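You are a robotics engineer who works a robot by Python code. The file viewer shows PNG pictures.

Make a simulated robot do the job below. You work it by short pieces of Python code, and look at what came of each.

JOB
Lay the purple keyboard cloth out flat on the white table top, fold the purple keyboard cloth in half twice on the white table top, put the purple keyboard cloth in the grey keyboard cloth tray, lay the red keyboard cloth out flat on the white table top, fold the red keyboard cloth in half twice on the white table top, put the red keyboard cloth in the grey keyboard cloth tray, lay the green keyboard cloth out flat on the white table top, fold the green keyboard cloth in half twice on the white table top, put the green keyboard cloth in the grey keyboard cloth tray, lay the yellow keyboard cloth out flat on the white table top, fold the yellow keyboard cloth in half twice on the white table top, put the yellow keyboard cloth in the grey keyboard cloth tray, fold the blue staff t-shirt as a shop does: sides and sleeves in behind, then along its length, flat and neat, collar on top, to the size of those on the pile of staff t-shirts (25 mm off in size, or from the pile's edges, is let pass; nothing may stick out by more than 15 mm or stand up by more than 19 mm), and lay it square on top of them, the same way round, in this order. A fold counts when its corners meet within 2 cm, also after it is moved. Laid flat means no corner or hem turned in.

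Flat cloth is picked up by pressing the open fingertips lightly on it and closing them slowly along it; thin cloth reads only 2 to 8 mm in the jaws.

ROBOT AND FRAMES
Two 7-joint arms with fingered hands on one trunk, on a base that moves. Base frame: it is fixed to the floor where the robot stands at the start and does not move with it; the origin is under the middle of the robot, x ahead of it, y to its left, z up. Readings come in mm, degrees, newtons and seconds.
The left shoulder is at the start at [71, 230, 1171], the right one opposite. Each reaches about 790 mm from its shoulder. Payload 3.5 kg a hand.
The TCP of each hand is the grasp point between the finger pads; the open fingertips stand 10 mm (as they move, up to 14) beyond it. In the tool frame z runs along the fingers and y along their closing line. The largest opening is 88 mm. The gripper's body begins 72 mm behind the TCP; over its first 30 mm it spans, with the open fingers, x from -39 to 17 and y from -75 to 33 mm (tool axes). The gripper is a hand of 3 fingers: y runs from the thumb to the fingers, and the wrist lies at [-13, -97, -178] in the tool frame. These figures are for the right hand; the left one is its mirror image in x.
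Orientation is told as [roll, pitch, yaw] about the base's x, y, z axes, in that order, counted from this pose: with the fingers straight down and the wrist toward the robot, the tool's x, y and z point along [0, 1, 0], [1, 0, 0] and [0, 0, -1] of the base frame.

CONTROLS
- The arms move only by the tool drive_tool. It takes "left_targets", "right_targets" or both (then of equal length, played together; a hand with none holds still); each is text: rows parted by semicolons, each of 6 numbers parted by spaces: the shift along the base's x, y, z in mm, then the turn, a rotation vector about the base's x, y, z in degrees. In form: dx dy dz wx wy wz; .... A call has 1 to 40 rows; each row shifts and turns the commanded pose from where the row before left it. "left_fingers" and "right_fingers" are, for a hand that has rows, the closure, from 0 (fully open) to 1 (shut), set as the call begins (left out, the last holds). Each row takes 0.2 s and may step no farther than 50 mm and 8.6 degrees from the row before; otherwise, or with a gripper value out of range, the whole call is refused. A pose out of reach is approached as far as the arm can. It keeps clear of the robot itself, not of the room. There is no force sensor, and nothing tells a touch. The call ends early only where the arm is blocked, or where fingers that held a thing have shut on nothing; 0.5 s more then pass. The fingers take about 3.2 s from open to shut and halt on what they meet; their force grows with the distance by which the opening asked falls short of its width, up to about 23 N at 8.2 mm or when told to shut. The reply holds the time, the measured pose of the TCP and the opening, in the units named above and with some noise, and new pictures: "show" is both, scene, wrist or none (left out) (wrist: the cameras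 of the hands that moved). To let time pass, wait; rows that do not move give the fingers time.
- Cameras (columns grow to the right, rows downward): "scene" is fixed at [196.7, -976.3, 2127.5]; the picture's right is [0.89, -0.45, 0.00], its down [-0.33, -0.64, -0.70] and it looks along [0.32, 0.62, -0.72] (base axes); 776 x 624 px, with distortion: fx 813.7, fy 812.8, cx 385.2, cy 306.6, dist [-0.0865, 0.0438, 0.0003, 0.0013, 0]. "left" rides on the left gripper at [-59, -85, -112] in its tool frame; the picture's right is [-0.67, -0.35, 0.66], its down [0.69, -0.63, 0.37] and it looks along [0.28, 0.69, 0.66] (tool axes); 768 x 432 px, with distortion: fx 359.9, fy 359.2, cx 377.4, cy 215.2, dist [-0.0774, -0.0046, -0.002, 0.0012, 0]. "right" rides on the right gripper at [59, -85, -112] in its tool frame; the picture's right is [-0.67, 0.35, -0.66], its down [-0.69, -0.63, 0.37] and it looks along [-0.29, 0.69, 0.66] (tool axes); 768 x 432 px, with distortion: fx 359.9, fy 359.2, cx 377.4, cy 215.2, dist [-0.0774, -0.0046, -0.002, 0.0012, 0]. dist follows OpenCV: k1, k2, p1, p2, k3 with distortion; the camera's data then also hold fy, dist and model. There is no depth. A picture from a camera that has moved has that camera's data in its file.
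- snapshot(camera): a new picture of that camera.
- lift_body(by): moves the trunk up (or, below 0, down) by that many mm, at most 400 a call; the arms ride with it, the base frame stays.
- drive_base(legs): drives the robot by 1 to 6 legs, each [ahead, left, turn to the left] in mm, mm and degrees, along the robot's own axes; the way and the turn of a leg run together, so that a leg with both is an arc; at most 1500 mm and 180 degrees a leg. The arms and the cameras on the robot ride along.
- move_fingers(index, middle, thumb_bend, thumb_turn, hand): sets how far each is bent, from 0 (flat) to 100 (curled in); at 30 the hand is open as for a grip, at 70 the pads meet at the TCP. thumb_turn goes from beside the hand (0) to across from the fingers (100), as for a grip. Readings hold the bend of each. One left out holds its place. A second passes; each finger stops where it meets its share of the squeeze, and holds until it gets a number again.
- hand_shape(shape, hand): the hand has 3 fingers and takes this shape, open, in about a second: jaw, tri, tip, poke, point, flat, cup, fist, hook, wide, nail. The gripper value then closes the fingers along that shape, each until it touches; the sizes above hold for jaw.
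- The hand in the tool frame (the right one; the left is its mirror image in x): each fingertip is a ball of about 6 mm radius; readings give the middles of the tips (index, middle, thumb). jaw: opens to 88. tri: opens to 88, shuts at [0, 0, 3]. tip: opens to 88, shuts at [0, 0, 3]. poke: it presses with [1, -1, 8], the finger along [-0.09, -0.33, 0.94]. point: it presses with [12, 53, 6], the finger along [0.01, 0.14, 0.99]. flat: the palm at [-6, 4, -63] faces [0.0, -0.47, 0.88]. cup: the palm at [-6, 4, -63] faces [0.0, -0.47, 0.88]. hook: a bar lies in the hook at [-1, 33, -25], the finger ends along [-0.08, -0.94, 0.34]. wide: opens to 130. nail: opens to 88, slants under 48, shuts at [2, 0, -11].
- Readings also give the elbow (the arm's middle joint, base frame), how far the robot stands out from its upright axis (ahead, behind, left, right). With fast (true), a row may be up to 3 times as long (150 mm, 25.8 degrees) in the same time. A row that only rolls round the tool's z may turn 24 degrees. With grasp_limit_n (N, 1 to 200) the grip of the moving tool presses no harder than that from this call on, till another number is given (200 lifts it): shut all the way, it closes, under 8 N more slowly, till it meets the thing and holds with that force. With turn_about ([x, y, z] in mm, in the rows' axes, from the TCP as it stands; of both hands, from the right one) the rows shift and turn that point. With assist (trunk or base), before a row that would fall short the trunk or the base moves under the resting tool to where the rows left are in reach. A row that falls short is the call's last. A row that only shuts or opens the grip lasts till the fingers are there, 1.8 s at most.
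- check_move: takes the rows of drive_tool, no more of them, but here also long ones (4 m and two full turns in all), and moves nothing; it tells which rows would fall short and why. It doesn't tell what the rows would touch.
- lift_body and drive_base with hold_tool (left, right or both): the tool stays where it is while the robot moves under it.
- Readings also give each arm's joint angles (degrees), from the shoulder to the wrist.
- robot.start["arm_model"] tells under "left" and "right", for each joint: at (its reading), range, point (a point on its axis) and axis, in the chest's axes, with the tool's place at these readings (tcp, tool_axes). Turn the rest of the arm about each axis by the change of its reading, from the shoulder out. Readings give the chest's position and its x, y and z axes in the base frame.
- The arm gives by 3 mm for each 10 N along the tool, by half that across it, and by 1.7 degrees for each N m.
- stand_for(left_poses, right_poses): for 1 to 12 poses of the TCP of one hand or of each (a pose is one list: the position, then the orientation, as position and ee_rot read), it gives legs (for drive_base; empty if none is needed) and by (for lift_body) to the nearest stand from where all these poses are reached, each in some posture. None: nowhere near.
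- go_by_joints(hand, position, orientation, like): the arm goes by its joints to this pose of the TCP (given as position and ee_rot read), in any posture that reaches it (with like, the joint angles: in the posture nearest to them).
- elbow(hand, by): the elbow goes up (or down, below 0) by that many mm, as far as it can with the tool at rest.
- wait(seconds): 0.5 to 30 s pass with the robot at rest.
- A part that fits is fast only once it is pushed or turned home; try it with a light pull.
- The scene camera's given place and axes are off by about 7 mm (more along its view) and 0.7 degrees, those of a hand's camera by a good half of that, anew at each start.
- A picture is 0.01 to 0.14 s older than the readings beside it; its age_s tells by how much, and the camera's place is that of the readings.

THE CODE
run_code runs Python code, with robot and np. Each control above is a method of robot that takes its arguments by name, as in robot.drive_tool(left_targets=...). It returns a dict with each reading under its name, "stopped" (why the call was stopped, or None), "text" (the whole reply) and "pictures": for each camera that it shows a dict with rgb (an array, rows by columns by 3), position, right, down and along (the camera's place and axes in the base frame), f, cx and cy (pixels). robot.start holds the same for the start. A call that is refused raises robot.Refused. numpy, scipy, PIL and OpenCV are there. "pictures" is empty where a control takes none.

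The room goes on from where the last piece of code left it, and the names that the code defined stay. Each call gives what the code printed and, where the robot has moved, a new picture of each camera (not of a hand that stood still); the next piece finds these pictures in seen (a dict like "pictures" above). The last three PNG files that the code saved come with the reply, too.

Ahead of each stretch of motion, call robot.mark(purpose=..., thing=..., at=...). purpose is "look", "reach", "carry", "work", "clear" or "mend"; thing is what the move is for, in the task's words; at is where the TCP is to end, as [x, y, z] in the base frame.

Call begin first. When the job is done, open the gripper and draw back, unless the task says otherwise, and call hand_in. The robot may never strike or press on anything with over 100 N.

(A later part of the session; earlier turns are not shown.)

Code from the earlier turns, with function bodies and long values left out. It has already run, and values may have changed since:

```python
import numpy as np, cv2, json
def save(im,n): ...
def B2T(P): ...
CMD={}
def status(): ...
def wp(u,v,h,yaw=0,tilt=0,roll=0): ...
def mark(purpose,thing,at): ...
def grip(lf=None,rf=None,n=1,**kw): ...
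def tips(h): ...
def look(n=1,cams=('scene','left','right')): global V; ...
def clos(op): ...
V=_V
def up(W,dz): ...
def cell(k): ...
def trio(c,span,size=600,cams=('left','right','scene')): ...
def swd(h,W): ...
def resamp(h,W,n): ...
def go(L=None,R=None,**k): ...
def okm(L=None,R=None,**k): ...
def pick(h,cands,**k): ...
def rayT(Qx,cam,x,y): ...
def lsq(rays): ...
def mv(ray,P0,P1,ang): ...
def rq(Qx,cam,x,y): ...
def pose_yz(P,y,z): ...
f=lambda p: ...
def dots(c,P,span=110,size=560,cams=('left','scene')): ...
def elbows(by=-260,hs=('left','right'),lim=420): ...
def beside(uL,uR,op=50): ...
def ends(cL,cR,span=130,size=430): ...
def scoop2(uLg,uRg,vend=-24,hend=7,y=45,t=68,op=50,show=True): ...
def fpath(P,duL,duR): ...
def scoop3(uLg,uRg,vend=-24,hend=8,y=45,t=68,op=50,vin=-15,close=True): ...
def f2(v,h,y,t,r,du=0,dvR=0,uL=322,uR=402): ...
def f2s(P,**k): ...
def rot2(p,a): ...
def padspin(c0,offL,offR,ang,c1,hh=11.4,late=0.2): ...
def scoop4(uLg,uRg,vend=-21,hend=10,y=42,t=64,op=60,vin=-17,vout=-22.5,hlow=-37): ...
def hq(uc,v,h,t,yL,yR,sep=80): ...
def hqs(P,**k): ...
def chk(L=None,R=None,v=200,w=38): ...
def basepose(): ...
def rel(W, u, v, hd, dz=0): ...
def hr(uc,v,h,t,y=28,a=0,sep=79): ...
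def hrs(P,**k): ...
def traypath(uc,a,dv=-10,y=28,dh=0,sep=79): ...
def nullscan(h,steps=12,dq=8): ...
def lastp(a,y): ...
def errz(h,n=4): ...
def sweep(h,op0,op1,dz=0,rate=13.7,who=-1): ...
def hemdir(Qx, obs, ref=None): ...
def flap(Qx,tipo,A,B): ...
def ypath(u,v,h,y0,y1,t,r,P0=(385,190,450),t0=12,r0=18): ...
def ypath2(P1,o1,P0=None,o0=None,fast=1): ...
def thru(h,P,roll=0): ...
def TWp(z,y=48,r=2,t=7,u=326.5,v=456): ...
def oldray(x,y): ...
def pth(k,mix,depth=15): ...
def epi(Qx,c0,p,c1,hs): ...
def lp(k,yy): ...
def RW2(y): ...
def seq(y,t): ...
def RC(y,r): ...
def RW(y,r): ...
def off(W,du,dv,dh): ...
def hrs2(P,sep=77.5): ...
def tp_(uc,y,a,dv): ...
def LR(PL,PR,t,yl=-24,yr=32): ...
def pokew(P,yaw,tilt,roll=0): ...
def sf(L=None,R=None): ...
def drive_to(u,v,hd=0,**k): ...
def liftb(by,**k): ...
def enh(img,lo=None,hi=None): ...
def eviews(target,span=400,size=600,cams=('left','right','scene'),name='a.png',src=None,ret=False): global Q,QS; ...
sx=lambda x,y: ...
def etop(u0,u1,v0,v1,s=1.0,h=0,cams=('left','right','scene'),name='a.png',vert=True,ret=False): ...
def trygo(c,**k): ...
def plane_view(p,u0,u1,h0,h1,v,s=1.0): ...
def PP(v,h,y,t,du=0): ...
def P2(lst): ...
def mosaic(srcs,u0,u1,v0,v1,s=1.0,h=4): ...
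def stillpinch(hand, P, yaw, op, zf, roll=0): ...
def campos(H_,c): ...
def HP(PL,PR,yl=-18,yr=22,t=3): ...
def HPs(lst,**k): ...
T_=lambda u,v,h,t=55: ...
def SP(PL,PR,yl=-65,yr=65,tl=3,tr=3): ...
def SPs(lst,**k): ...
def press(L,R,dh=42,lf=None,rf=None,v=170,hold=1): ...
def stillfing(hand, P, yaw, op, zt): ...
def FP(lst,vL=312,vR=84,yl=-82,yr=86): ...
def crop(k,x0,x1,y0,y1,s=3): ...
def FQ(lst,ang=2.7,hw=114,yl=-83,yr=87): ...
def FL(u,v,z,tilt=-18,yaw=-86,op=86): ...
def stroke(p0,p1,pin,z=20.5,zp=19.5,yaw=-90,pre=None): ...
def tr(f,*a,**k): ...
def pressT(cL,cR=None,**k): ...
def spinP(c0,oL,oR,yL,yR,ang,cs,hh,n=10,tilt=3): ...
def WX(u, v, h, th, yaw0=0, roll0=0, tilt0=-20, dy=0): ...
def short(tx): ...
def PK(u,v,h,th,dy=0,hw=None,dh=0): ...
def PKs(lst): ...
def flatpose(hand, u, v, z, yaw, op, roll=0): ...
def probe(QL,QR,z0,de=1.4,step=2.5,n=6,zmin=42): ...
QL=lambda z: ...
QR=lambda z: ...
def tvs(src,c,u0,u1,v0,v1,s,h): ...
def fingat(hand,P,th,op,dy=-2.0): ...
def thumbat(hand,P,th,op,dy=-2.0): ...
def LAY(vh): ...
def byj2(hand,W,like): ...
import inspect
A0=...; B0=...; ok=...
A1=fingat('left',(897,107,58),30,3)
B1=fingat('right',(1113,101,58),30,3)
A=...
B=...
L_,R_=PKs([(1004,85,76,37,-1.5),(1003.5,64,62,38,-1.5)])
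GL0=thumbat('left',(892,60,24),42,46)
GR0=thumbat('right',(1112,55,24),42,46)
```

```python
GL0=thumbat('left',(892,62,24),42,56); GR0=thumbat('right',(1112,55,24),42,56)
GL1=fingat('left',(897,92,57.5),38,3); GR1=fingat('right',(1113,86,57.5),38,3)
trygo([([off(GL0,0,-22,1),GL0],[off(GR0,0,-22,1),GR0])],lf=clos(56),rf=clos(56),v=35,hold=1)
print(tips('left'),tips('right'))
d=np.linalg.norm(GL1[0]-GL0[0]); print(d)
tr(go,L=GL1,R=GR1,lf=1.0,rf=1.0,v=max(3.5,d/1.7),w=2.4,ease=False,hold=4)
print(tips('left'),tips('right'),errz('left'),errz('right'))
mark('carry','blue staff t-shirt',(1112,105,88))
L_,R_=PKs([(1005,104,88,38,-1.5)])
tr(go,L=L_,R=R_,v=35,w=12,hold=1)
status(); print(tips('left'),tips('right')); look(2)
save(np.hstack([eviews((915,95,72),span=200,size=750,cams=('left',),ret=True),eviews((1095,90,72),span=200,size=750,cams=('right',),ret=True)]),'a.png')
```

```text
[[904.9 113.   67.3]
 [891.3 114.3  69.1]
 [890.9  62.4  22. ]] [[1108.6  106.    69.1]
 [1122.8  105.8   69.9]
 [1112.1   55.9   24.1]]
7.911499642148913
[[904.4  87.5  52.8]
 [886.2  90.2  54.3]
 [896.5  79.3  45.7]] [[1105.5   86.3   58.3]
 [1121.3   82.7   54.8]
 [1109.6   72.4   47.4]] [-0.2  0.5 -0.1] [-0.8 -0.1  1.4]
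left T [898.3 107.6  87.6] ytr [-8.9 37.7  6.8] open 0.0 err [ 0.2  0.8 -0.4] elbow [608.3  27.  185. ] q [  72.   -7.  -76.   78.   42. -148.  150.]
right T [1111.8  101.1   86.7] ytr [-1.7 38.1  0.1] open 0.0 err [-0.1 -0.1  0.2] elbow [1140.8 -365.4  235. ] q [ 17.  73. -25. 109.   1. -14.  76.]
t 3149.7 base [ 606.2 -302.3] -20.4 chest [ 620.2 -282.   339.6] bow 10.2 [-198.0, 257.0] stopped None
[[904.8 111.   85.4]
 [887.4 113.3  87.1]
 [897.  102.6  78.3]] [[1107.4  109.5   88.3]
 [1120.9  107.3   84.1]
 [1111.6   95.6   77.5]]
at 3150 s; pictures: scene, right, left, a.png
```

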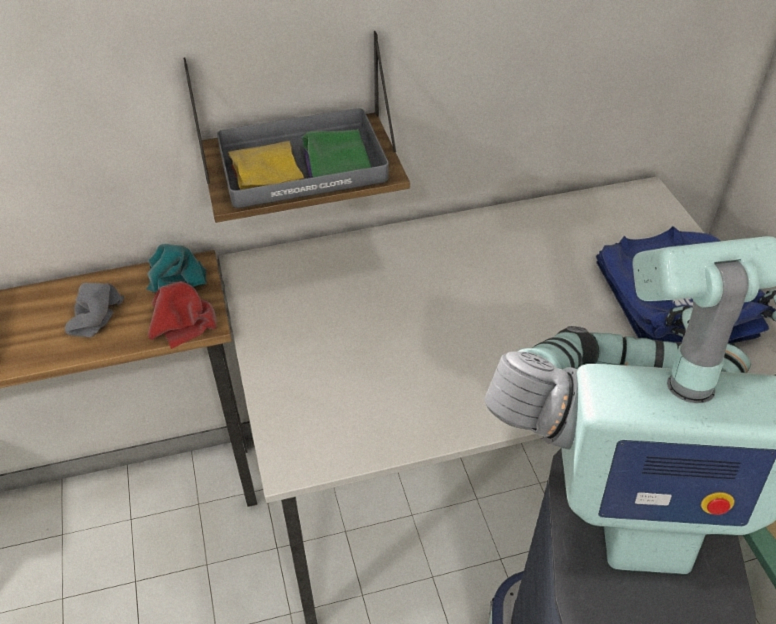

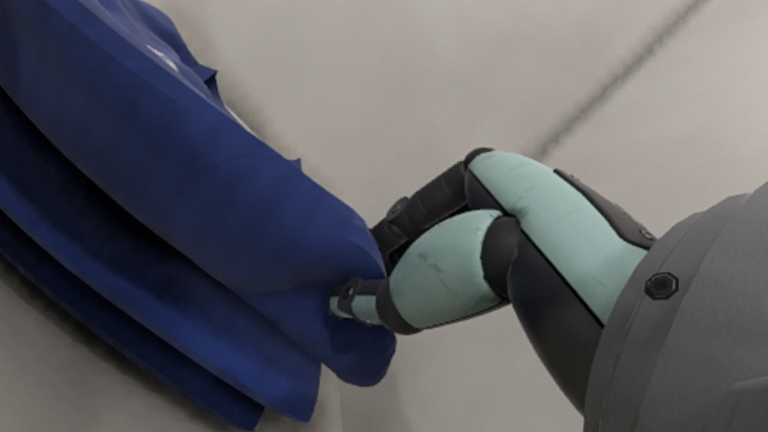

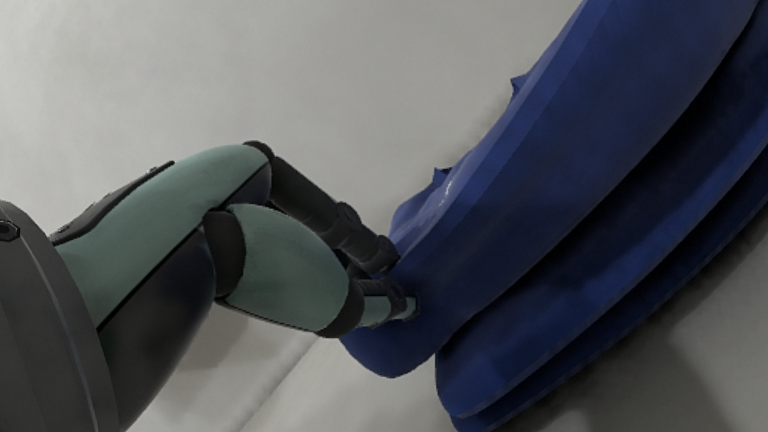

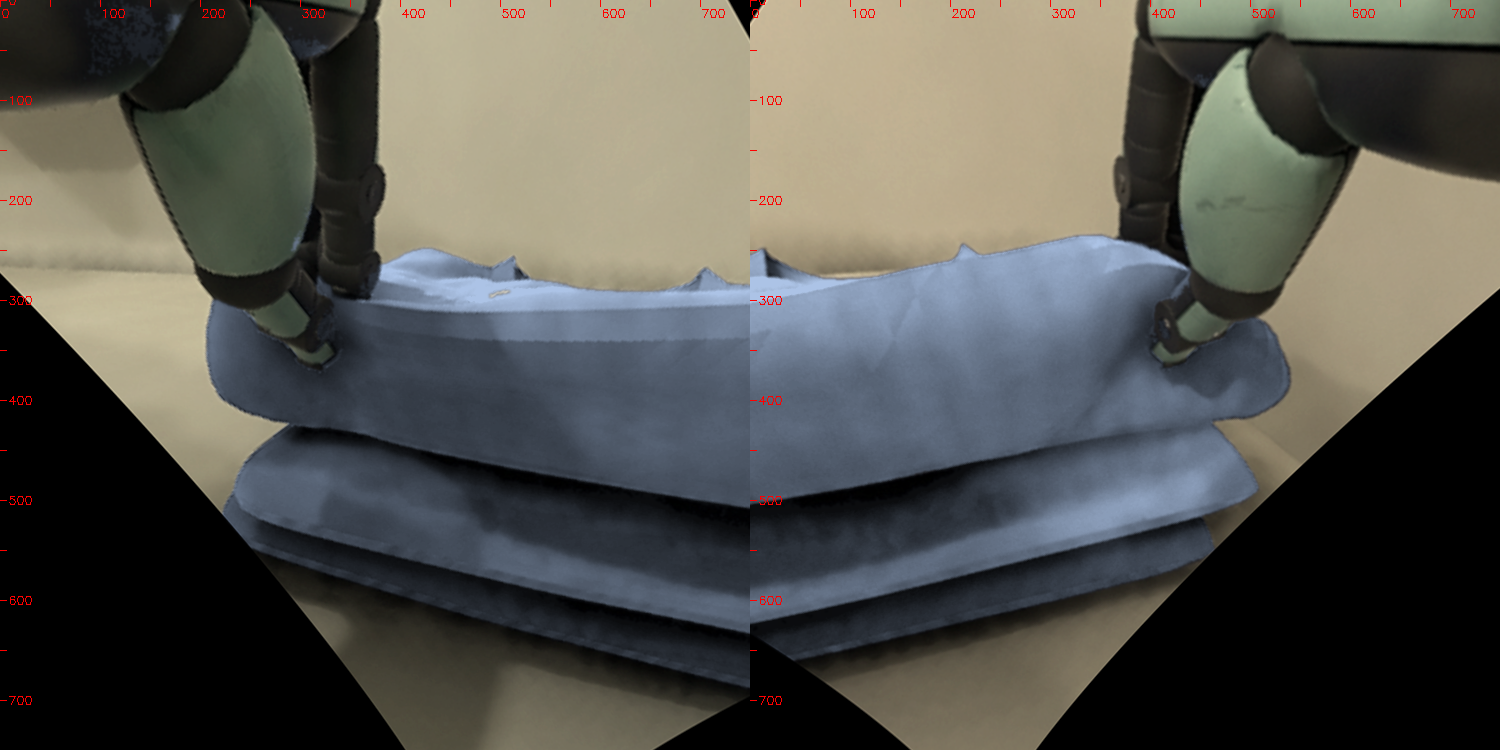

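```python
mark('carry','blue staff t-shirt',(400,380,15))
pU=[(1006,148,140,40,-1.6),(1007,200,200,41,-2),(1008,245,262,42,-2),(1008,275,335,40,-2),(1002,282,402,36,-3)]
pV=[(930,255,412,26,-9),(850,215,405,14,-16),(787,185,392,5,-20.4)]
LU,RU=PKs(pU); LV,RV=PKs(pV)
ok,n,tx=chk(LU+LV,RU+RV,80,20); print(ok,short(tx))
if ok:
    tr(go,L=LU+LV,R=RU+RV,v=80,w=20,hold=2)
else:
    trygo([(LU,RU)],v=80,w=20,hold=1)
status(); print(tips('left'),tips('right')); look(2)
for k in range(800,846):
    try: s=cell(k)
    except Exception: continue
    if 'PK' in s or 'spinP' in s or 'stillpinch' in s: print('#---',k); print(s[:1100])
```

```text
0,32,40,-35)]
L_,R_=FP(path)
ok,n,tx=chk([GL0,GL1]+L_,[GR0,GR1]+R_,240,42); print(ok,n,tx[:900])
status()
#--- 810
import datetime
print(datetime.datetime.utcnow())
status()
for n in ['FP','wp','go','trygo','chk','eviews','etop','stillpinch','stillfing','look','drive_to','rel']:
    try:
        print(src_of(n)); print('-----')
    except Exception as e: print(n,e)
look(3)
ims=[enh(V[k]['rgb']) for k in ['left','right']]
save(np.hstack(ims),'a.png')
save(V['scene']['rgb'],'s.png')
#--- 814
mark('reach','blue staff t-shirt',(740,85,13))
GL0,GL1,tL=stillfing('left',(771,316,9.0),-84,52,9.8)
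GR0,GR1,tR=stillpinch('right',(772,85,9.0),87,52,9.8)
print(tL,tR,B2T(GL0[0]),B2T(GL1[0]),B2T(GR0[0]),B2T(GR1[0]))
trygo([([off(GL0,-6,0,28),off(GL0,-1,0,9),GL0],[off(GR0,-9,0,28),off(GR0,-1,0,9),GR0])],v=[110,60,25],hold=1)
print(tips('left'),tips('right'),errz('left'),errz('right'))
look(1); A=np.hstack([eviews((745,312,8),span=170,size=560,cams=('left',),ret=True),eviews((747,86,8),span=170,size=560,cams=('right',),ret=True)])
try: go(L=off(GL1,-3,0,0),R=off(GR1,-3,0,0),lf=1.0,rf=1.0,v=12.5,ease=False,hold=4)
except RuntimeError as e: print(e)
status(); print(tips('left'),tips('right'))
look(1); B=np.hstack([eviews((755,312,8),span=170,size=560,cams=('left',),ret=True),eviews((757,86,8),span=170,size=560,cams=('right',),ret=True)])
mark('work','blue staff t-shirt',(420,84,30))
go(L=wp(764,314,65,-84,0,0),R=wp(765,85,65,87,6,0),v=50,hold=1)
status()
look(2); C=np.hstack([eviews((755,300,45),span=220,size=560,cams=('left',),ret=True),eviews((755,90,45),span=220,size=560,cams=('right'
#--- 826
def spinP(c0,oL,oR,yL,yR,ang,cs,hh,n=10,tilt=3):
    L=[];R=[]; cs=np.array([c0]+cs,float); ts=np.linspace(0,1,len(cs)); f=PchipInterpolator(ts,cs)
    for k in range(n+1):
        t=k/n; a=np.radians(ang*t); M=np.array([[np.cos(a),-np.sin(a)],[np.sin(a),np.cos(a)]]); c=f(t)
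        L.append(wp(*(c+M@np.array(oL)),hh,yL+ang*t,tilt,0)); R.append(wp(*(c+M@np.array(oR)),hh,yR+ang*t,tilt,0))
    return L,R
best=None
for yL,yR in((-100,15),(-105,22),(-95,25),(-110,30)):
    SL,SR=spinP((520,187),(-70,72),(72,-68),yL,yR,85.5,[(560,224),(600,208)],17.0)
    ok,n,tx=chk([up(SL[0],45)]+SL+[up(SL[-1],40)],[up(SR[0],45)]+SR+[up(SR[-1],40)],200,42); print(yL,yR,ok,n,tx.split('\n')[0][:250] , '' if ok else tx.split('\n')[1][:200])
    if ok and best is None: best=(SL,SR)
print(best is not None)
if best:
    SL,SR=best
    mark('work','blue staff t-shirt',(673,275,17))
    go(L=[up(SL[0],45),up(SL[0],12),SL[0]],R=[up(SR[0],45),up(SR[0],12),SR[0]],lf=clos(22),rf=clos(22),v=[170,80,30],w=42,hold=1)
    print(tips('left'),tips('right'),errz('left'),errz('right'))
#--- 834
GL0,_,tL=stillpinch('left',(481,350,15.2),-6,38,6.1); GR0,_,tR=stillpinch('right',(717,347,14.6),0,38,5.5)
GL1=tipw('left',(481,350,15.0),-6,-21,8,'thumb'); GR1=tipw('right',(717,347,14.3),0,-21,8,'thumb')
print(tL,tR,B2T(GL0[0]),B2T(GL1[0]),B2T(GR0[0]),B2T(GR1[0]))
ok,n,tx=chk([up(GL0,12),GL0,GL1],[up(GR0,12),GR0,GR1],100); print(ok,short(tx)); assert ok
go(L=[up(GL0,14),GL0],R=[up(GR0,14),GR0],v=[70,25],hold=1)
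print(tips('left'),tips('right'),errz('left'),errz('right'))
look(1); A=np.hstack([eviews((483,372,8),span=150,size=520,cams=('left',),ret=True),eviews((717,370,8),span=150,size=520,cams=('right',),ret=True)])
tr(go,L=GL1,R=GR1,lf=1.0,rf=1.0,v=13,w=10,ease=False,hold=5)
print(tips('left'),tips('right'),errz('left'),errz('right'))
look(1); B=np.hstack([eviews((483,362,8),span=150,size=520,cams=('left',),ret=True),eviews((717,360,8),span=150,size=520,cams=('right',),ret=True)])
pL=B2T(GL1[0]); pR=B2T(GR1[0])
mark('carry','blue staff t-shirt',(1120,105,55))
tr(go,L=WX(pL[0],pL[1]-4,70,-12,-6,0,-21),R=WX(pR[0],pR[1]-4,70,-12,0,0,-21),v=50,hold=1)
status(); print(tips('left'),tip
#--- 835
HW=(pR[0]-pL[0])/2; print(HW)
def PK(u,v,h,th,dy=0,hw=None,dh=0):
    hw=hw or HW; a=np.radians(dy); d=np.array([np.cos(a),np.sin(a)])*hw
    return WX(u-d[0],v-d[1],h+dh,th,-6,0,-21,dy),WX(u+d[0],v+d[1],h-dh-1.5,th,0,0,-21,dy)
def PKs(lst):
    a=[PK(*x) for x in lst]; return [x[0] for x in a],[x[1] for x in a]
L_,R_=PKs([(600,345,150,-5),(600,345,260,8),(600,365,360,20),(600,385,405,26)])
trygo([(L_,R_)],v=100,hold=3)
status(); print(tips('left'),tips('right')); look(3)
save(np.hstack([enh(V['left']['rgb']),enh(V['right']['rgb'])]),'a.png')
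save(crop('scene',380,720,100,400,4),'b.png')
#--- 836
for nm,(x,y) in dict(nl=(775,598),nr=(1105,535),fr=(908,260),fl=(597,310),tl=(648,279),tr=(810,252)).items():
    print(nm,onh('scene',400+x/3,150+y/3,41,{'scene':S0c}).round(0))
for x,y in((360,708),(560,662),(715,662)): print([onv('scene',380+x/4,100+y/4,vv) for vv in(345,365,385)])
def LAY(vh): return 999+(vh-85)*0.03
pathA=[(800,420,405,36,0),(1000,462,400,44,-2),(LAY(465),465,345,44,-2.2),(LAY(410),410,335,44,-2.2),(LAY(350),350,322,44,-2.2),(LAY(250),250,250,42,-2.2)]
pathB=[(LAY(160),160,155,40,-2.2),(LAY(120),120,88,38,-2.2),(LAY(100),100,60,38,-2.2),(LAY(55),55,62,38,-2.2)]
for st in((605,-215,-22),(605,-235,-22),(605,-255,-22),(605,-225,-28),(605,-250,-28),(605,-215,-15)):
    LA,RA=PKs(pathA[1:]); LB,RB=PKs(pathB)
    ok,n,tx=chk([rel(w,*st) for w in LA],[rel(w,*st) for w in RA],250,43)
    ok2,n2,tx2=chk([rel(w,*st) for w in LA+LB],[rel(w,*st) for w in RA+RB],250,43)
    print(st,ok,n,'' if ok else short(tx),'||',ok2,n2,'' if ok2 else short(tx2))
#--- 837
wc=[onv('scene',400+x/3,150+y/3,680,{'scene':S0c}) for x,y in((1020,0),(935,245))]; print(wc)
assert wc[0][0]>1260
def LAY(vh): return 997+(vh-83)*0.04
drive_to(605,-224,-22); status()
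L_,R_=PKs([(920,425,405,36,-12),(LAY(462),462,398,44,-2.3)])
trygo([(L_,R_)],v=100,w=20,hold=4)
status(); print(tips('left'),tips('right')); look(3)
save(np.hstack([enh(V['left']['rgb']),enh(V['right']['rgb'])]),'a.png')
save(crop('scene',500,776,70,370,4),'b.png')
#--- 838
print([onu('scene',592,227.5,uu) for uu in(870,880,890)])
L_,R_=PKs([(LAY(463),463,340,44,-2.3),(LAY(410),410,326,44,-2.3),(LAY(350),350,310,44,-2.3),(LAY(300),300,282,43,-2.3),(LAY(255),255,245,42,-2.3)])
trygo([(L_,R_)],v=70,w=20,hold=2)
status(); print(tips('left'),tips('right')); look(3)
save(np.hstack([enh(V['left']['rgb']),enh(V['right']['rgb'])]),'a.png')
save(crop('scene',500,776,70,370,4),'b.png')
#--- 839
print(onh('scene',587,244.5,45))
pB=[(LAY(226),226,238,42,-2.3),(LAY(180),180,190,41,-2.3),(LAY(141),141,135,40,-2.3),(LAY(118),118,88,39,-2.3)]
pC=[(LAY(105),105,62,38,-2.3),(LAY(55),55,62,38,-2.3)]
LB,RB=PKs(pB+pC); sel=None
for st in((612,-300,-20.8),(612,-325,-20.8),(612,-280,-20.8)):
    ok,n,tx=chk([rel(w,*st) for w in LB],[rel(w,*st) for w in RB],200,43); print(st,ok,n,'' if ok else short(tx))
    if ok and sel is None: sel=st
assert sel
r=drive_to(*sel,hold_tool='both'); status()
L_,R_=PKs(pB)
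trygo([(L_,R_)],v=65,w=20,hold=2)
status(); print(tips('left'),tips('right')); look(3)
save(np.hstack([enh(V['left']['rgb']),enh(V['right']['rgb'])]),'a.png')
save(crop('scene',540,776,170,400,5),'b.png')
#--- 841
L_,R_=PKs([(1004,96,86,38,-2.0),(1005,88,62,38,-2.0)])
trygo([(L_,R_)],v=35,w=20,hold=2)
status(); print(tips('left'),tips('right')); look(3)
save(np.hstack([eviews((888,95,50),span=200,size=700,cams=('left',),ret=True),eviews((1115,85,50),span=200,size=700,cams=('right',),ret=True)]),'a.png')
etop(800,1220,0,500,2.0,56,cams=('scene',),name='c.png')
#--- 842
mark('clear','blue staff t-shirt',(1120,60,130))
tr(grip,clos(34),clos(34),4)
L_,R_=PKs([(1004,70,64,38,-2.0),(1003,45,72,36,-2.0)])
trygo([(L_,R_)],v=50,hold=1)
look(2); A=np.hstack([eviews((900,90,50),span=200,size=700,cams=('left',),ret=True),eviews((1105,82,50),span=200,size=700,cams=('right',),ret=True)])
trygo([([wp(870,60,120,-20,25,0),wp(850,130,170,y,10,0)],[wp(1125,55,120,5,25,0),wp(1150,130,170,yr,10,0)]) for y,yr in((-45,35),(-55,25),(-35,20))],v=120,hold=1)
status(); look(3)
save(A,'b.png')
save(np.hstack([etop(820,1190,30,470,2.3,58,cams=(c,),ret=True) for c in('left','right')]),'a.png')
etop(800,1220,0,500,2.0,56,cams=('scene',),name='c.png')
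at 3162 s; pictures: scene, right, left
```

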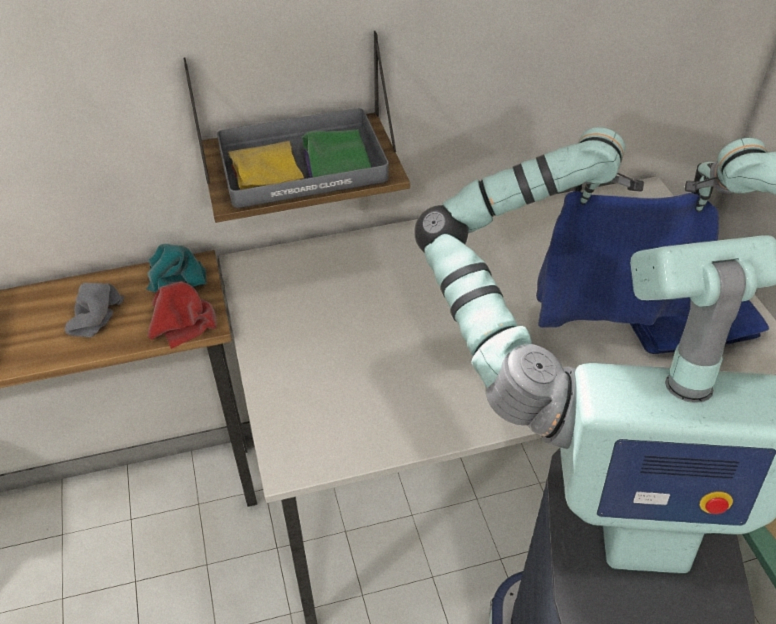

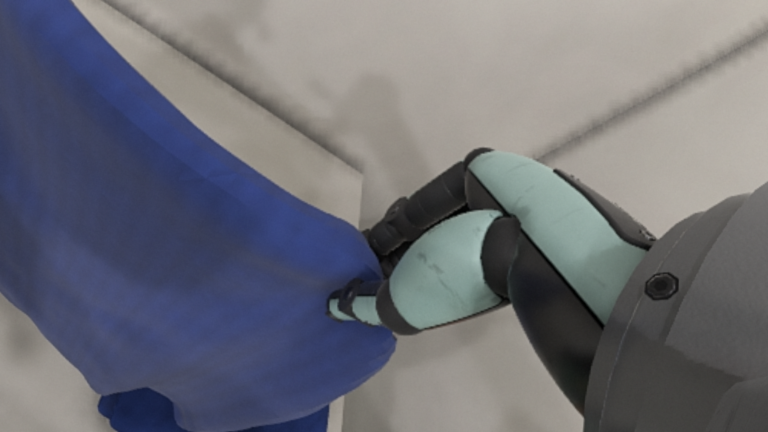

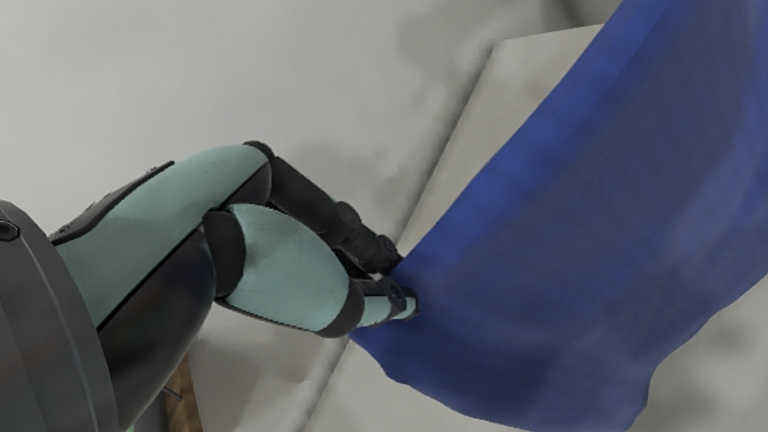

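```python
status(); print(tips('left'),tips('right'))
drive_to(386,-295,0); status()
pA=[(365,110,385,-6,0),(360,20,368,-17,0),(360,12,335,-19,0),(360,45,312,-19,0)]
pB=[(360,110,308,-19,0),(360,185,265,-19,0),(360,262,198,-20,0),(360,328,118,-20,0),(360,368,52,-21,0),(360,386,19,-21,0)]
LA,RA=PKs(pA); LB,RB=PKs(pB)
ok,n,tx=chk(LA,RA,100,20); print(ok,short(tx))
for bv in(-231,-215):
    st=(386,bv,0); ok2,n,tx=chk([rel(w,*st) for w in LB],[rel(w,*st) for w in RB],150,30); print(st,ok2,short(tx))
look(2)
save(crop('scene',300,650,150,420,4),'b.png')
```

```text
left T [686.4 222.8 391. ] ytr [-26.2   4.8   2.9] open 0.0 err [-0.4  0.5 -1. ] elbow [374.5 143.6 438. ] q [ 104.   57.  -49.  107.  115. -125.  105.]
right T [887.4 147.9 390.2] ytr [-20.4   5.3  -0.3] open 0.0 err [ 0.1  0.2 -0.3] elbow [1042.2 -186.8  565. ] q [ 142.   63. -100.  107.  114.  -83.   98.]
t 3161.0 base [ 606.2 -302.3] -20.4 chest [ 618.  -280.4  340.1] bow 10.2 [-198.0, 257.0] stopped None
[[693.  222.2 387.2]
 [677.5 230.6 387.6]
 [682.  214.5 385.9]] [[884.1 155.2 386.7]
 [897.1 148.1 386.3]
 [884.1 137.8 385.4]]
left T [278.5 223.5 391.2] ytr [-5.8  4.8  3. ] open 0.0 err [0. 0. 0.] elbow [ 13.   40.5 438. ] q [ 104.   57.  -49.  107.  115. -125.  105.]
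right T [493.  222.9 390.5] ytr [-0.   5.2 -0.1] open 0.0 err [0. 0. 0.] elbow [754.4 -36.5 565. ] q [ 142.   63. -100.  107.  114.  -83.   98.]
t 3164.8 base [ 389.2 -294.8] -0.2 chest [ 389.3 -272.3  340.1] bow 10.2 [-199.0, 256.0] stopped None
True every row is in reach
(386, -231, 0) True every row is in reach
(386, -215, 0) True every row is in reach
at 3166 s; pictures: scene, right, left, b.png
```

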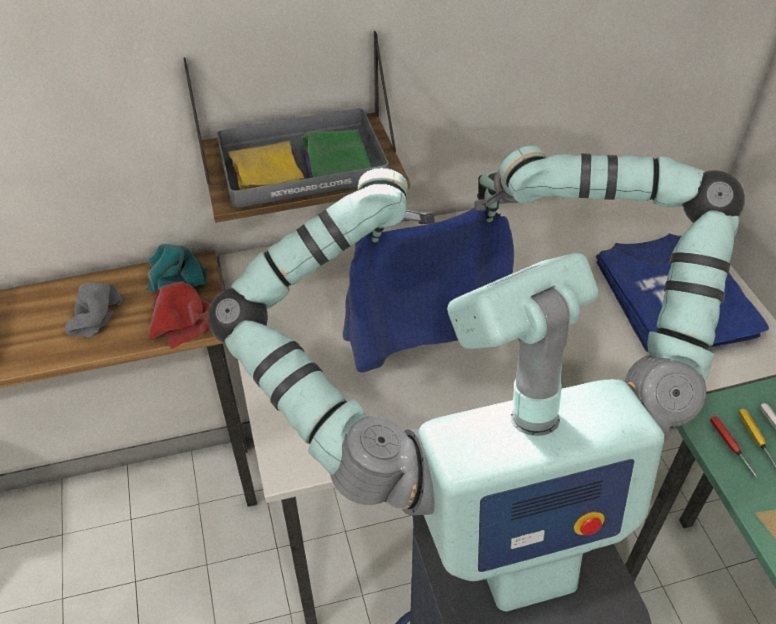

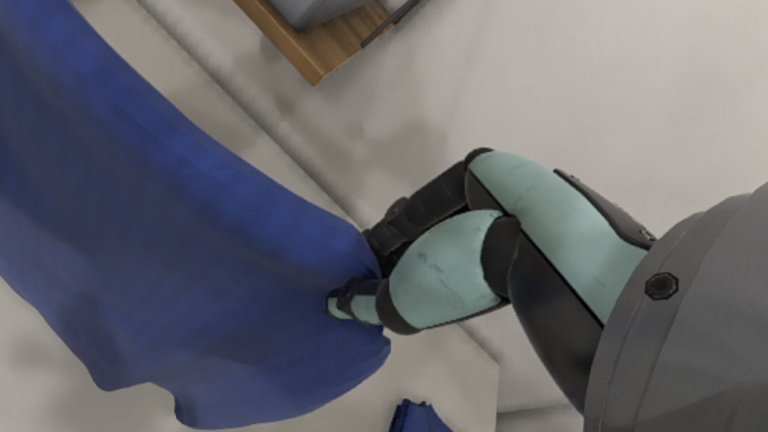

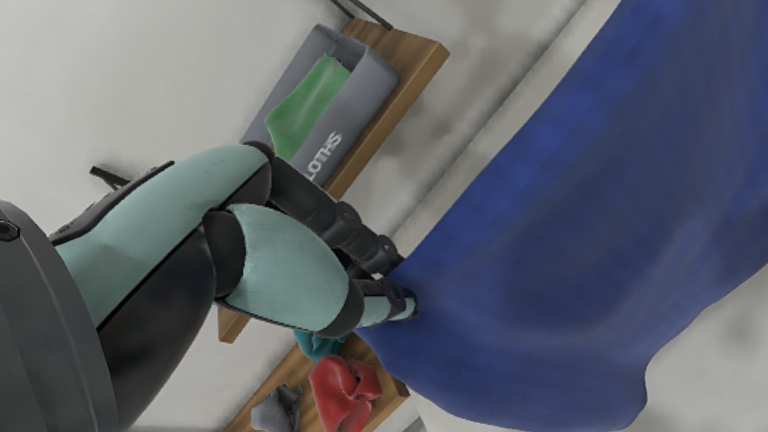

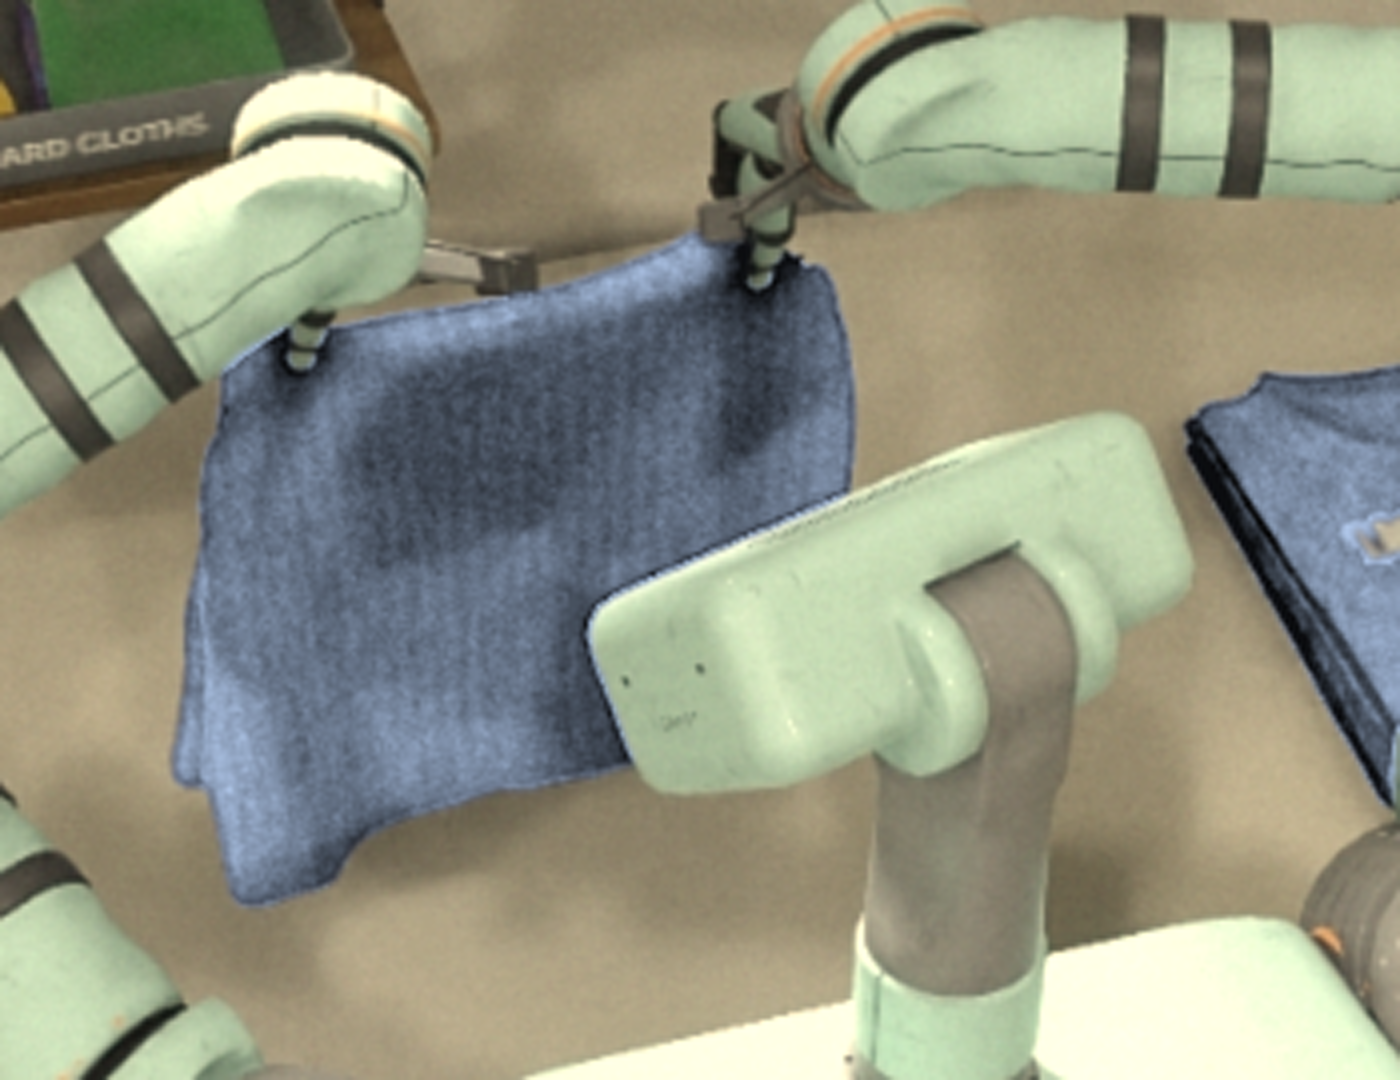

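```python
mark('carry','blue staff t-shirt',(467,386,19))
tr(go,L=LA,R=RA,v=[110,80,50,50],w=22,hold=1); look(1); A=crop('scene',280,600,200,480,2.5)
drive_to(389,-231,0); status(); look(1); B=crop('scene',280,600,200,480,2.5)
tr(go,L=LB[1:],R=RB[1:],v=75,w=20,hold=2)
status(); print(tips('left'),tips('right')); look(2)
save(np.hstack([A,B]),'b.png')
etop(150,600,-30,460,1.8,12,cams=('scene',),name='c.png')
```

```text
left T [251.6 111.8 311.5] ytr [ -6.  -19.1   0.3] open 0.0 err [0. 0. 0.] elbow [-44.8  53.  461. ] q [ 108.   72.  -56.  134.  145. -118.  122.]
right T [465.8 111.6 310. ] ytr [  0. -19.   0.] open 0.0 err [0. 0. 0.] elbow [754.5  16.7 574. ] q [145.  64. -98. 129. 138. -86. 114.]
t 3173.2 base [ 388.4 -233.4] -0.4 chest [ 387.7 -205.1  339.1] bow 10.3 [-198.0, 257.0] stopped None
left T [253.1 384.1  19.5] ytr [ -5.9 -20.8   0.2] open 0.0 err [ 0.1 -1.9  0.5] elbow [ 69.4 122.8 241. ] q [ 72.  34. -56.  65.  85. -90.  64.]
right T [466.7 384.4  19.2] ytr [  0.1 -21.1   0. ] open 0.0 err [-0.3 -1.6  1.7] elbow [652.  150.5 330. ] q [ 95.  30. -99.  59. 107. -66.  71.]
t 3180.5 base [ 388.4 -233.7] -0.4 chest [ 387.6 -207.1  339. ] bow 10.2 [-198.0, 257.0] stopped None
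[[259.3 384.5  15.6]
 [242.6 383.4  16.3]
 [250.3 374.2  19.5]] [[461.  387.8  13.6]
 [475.3 384.7  15.1]
 [467.1 371.8  19.3]]
at 3181 s; pictures: scene, right, left, b.png, c.png
```

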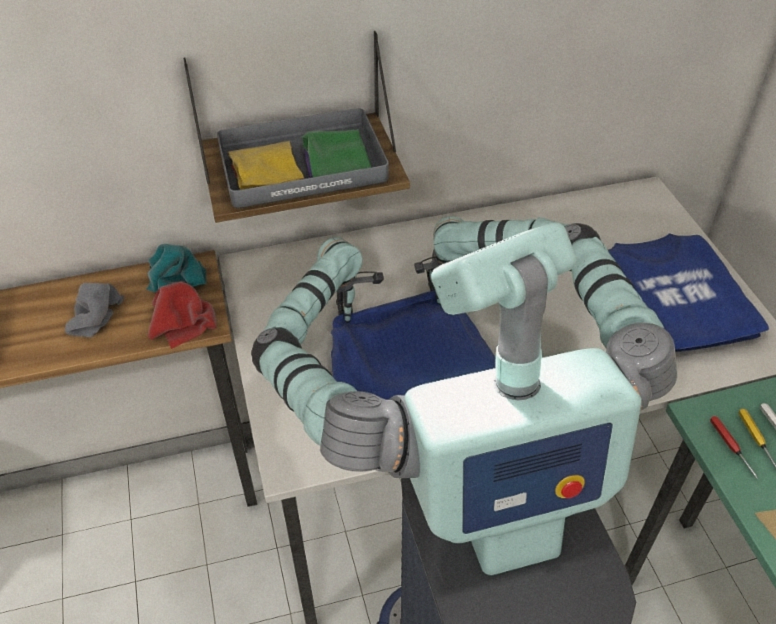

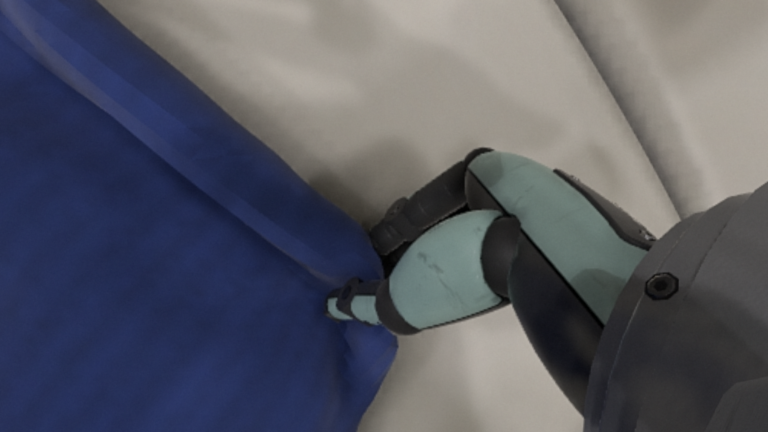

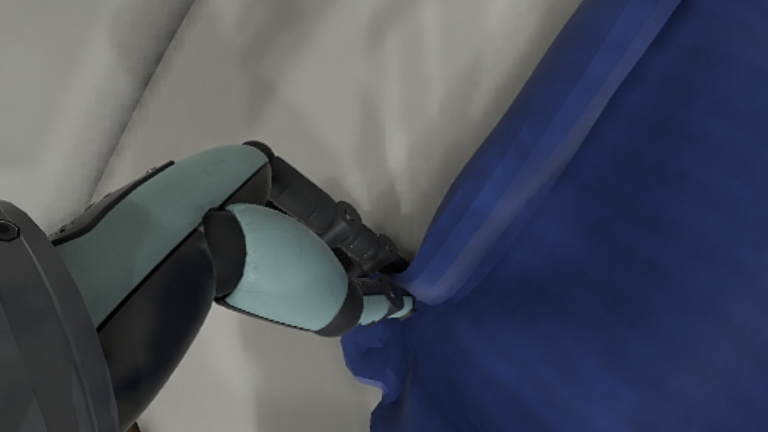

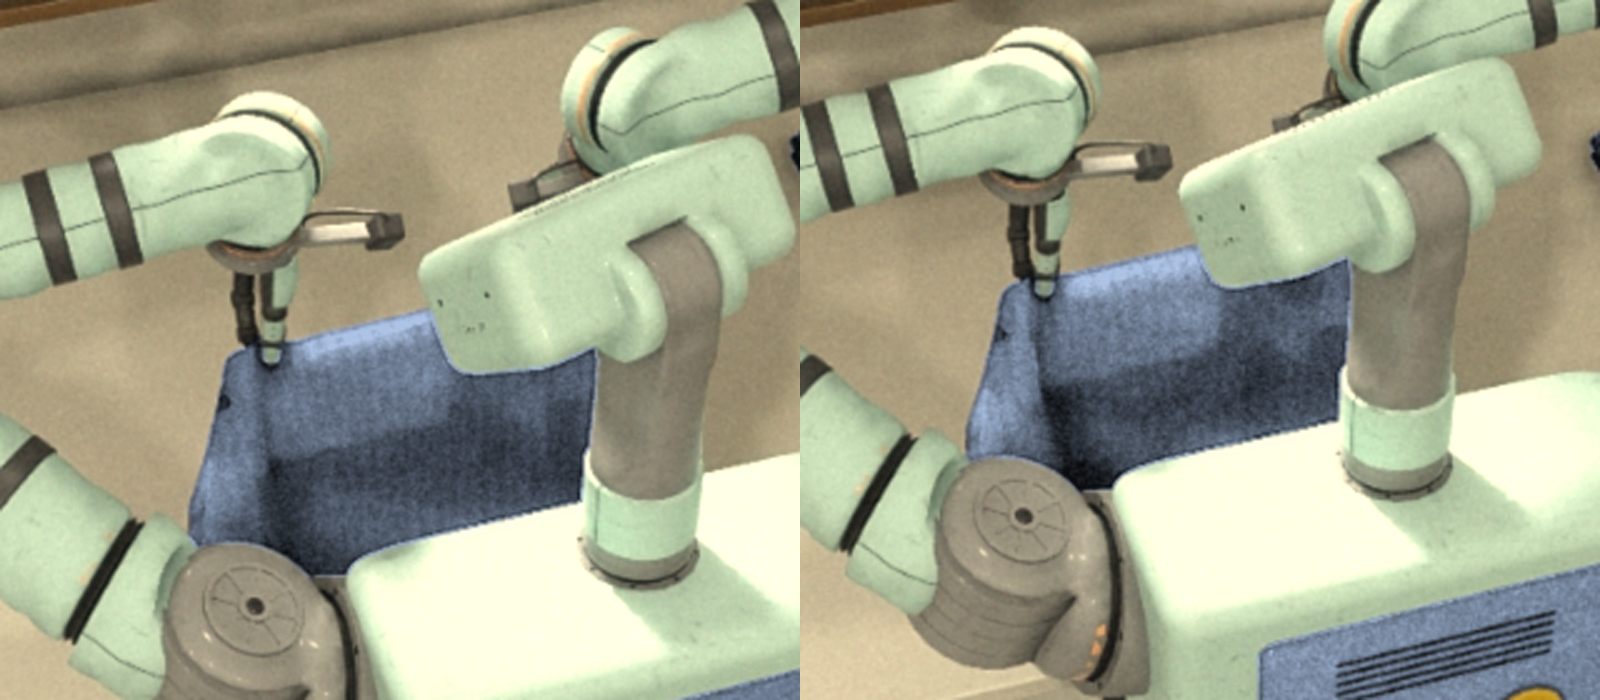

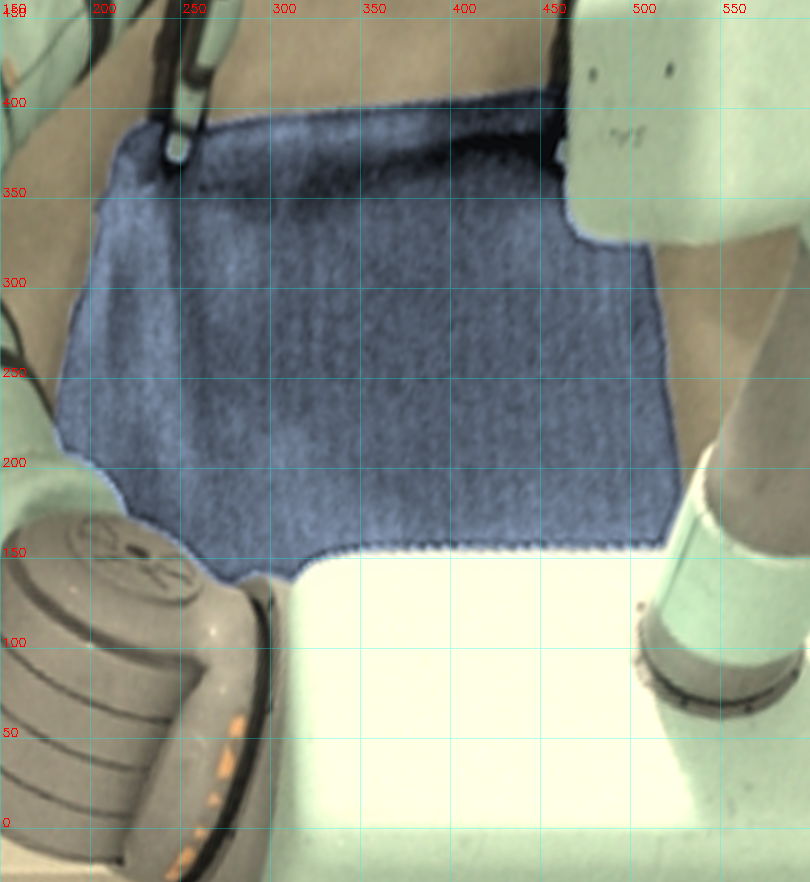

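```python
mark('clear','blue staff t-shirt',(470,395,90))
GL0,_,_=stillpinch('left',(250,375,22),-6,42,11); GR0,_,_=stillpinch('right',(467,373,22),0,42,11)
tr(go,L=GL0,R=GR0,lf=clos(42),rf=clos(42),v=14,w=10,ease=False,hold=1)
tr(go,L=[off(GL0,0,8,25),off(GL0,0,0,70)],R=[off(GR0,0,8,25),off(GR0,0,0,70)],v=90)
mark('reach','blue staff t-shirt',(433,290,17))
look(1); Va=V
trygo([([wp(240,260,150,-12,-4,0),wp(250,140,150,-15,0,0)],[wp(470,330,150,50,-4,0),wp(470,280,150,yr,3,0)]) for yr in(95,85,75)],lf=clos(22),rf=clos(22),v=170,w=42,hold=1)
status(); look(2)
save(np.hstack([etop(130,590,-30,460,1.3,12,cams=(c,),ret=True) for c in('left','right','scene')]),'a.png')
```

```text
0 left hand would fall short: row 12, 13 (row 12: joint 4 at its end (1 is at the shoulder); short by 18.0 mm and 1.0 degrees; another posture of the arm reaches the last pose; with assist the robot looks for a place from which the rows are in reach)
1 left hand would fall short: row 11, 12 (row 11: joint 4 at its end (1 is at the shoulder); short by 14.0 mm and 1.0 degrees; another posture of the arm reaches the last pose; with assist the robot looks for a place from which the rows are in reach)
2 left hand would fall short: row 10, 11 (row 10: joint 4 at its end (1 is at the shoulder); short by 10.0 mm and 0.0 degrees; another posture of the arm reaches the last pose; with assist the robot looks for a place from which the rows are in reach)
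Traceback (most recent call last):
  File "code870", line 7, in <module>
    trygo([([wp(240,260,150,-12,-4,0),wp(250,140,150,-15,0,0)],[wp(470,330,150,50,-4,0),wp(470,280,150,yr,3,0)]) for yr in(95,85,75)],lf=clos(22),rf=clos(22),v=170,w=42,hold=1)
    ~~~~~^^^^^^^^^^^^^^^^^^^^^^^^^^^^^^^^^^^^^^^^^^^^^^^^^^^^^^^^^^^^^^^^^^^^^^^^^^^^^^^^^^^^^^^^^^^^^^^^^^^^^^^^^^^^^^^^^^^^^^^^^^^^^^^^^^^^^^^^^^^^^^^^^^^^^^^^^^^^^^^^^^^^^^^
  File "code781", line 8, in trygo
    raise RuntimeError('none in reach')
RuntimeError: none in reach
at 3185 s; pictures: scene, right, left
```

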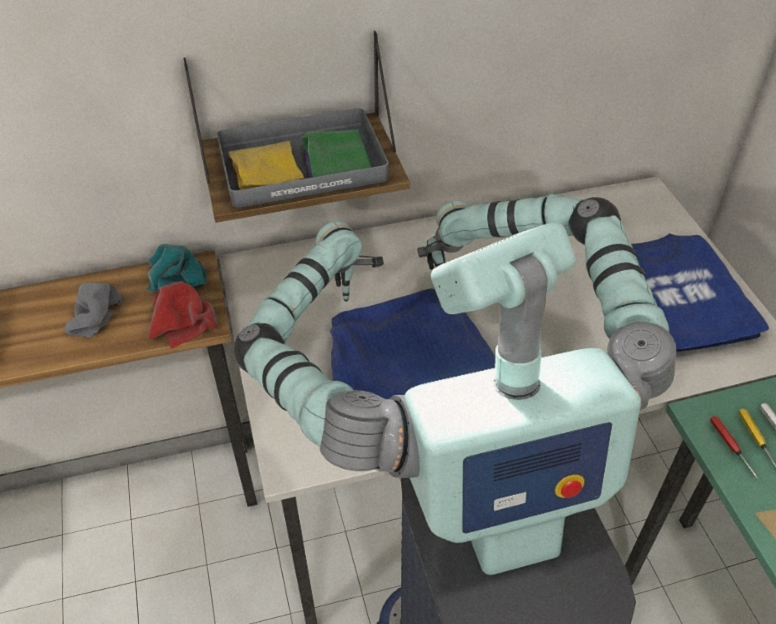

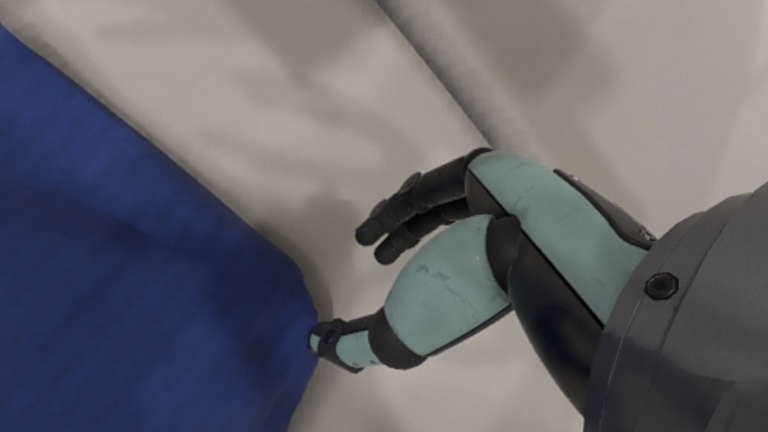

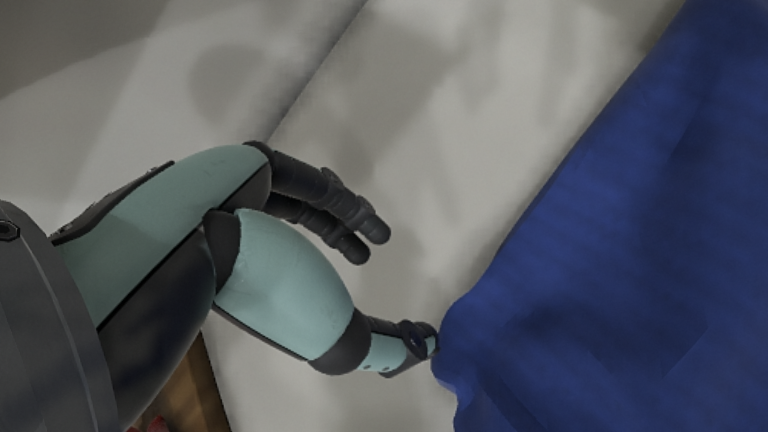

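```python
trygo([([wp(255,280,130,-12,-6,0),wp(280,vv,130,-15,-8,0)],[wp(465,330,140,50,-4,0),wp(455,285,140,yr,3,0)]) for vv in(165,185) for yr in(95,85)],lf=clos(22),rf=clos(22),v=170,w=42,hold=1)
status(); look(2)
save(np.hstack([etop(130,590,-30,460,1.3,12,cams=(c,),ret=True) for c in('left','right','scene')]),'a.png')
for yL,yR in((-15,100),(-15,90),(-10,85)):
    SL,SR=spinP((357,225),(-77,-64),(73,66),yL,yR,-90,[(330,232),(285,200)],17.0)
    ok,n,tx=chk([up(SL[0],45)]+SL+[up(SL[-1],40)],[up(SR[0],45)]+SR+[up(SR[-1],40)],200,42); print(yL,yR,ok,n,short(tx))
```

```text
left T [279.4 163.2 130.1] ytr [-15.1  -7.9   0.2] open 21.1 err [-0.6 -1.8  0.1] elbow [-36.6  82.3 296. ] q [  72.   58.  -59.  138.   90. -109.  112.]
right T [455.4 283.4 140.3] ytr [94.9  3.4  0.1] open 21.0 err [ 0.4 -1.6  0.3] elbow [775.7 111.  336.9] q [ 86.  53. -72.  90. 137. -67. -33.]
t 3188.1 base [ 388.4 -233.7] -0.4 chest [ 388.  -206.8  339.2] bow 10.2 [-198.0, 257.0] stopped None
-15 100 True 16 every row is in reach
-15 90 True 16 every row is in reach
-10 85 True 16 every row is in reach
at 3188 s; pictures: scene, right, left, a.png
```

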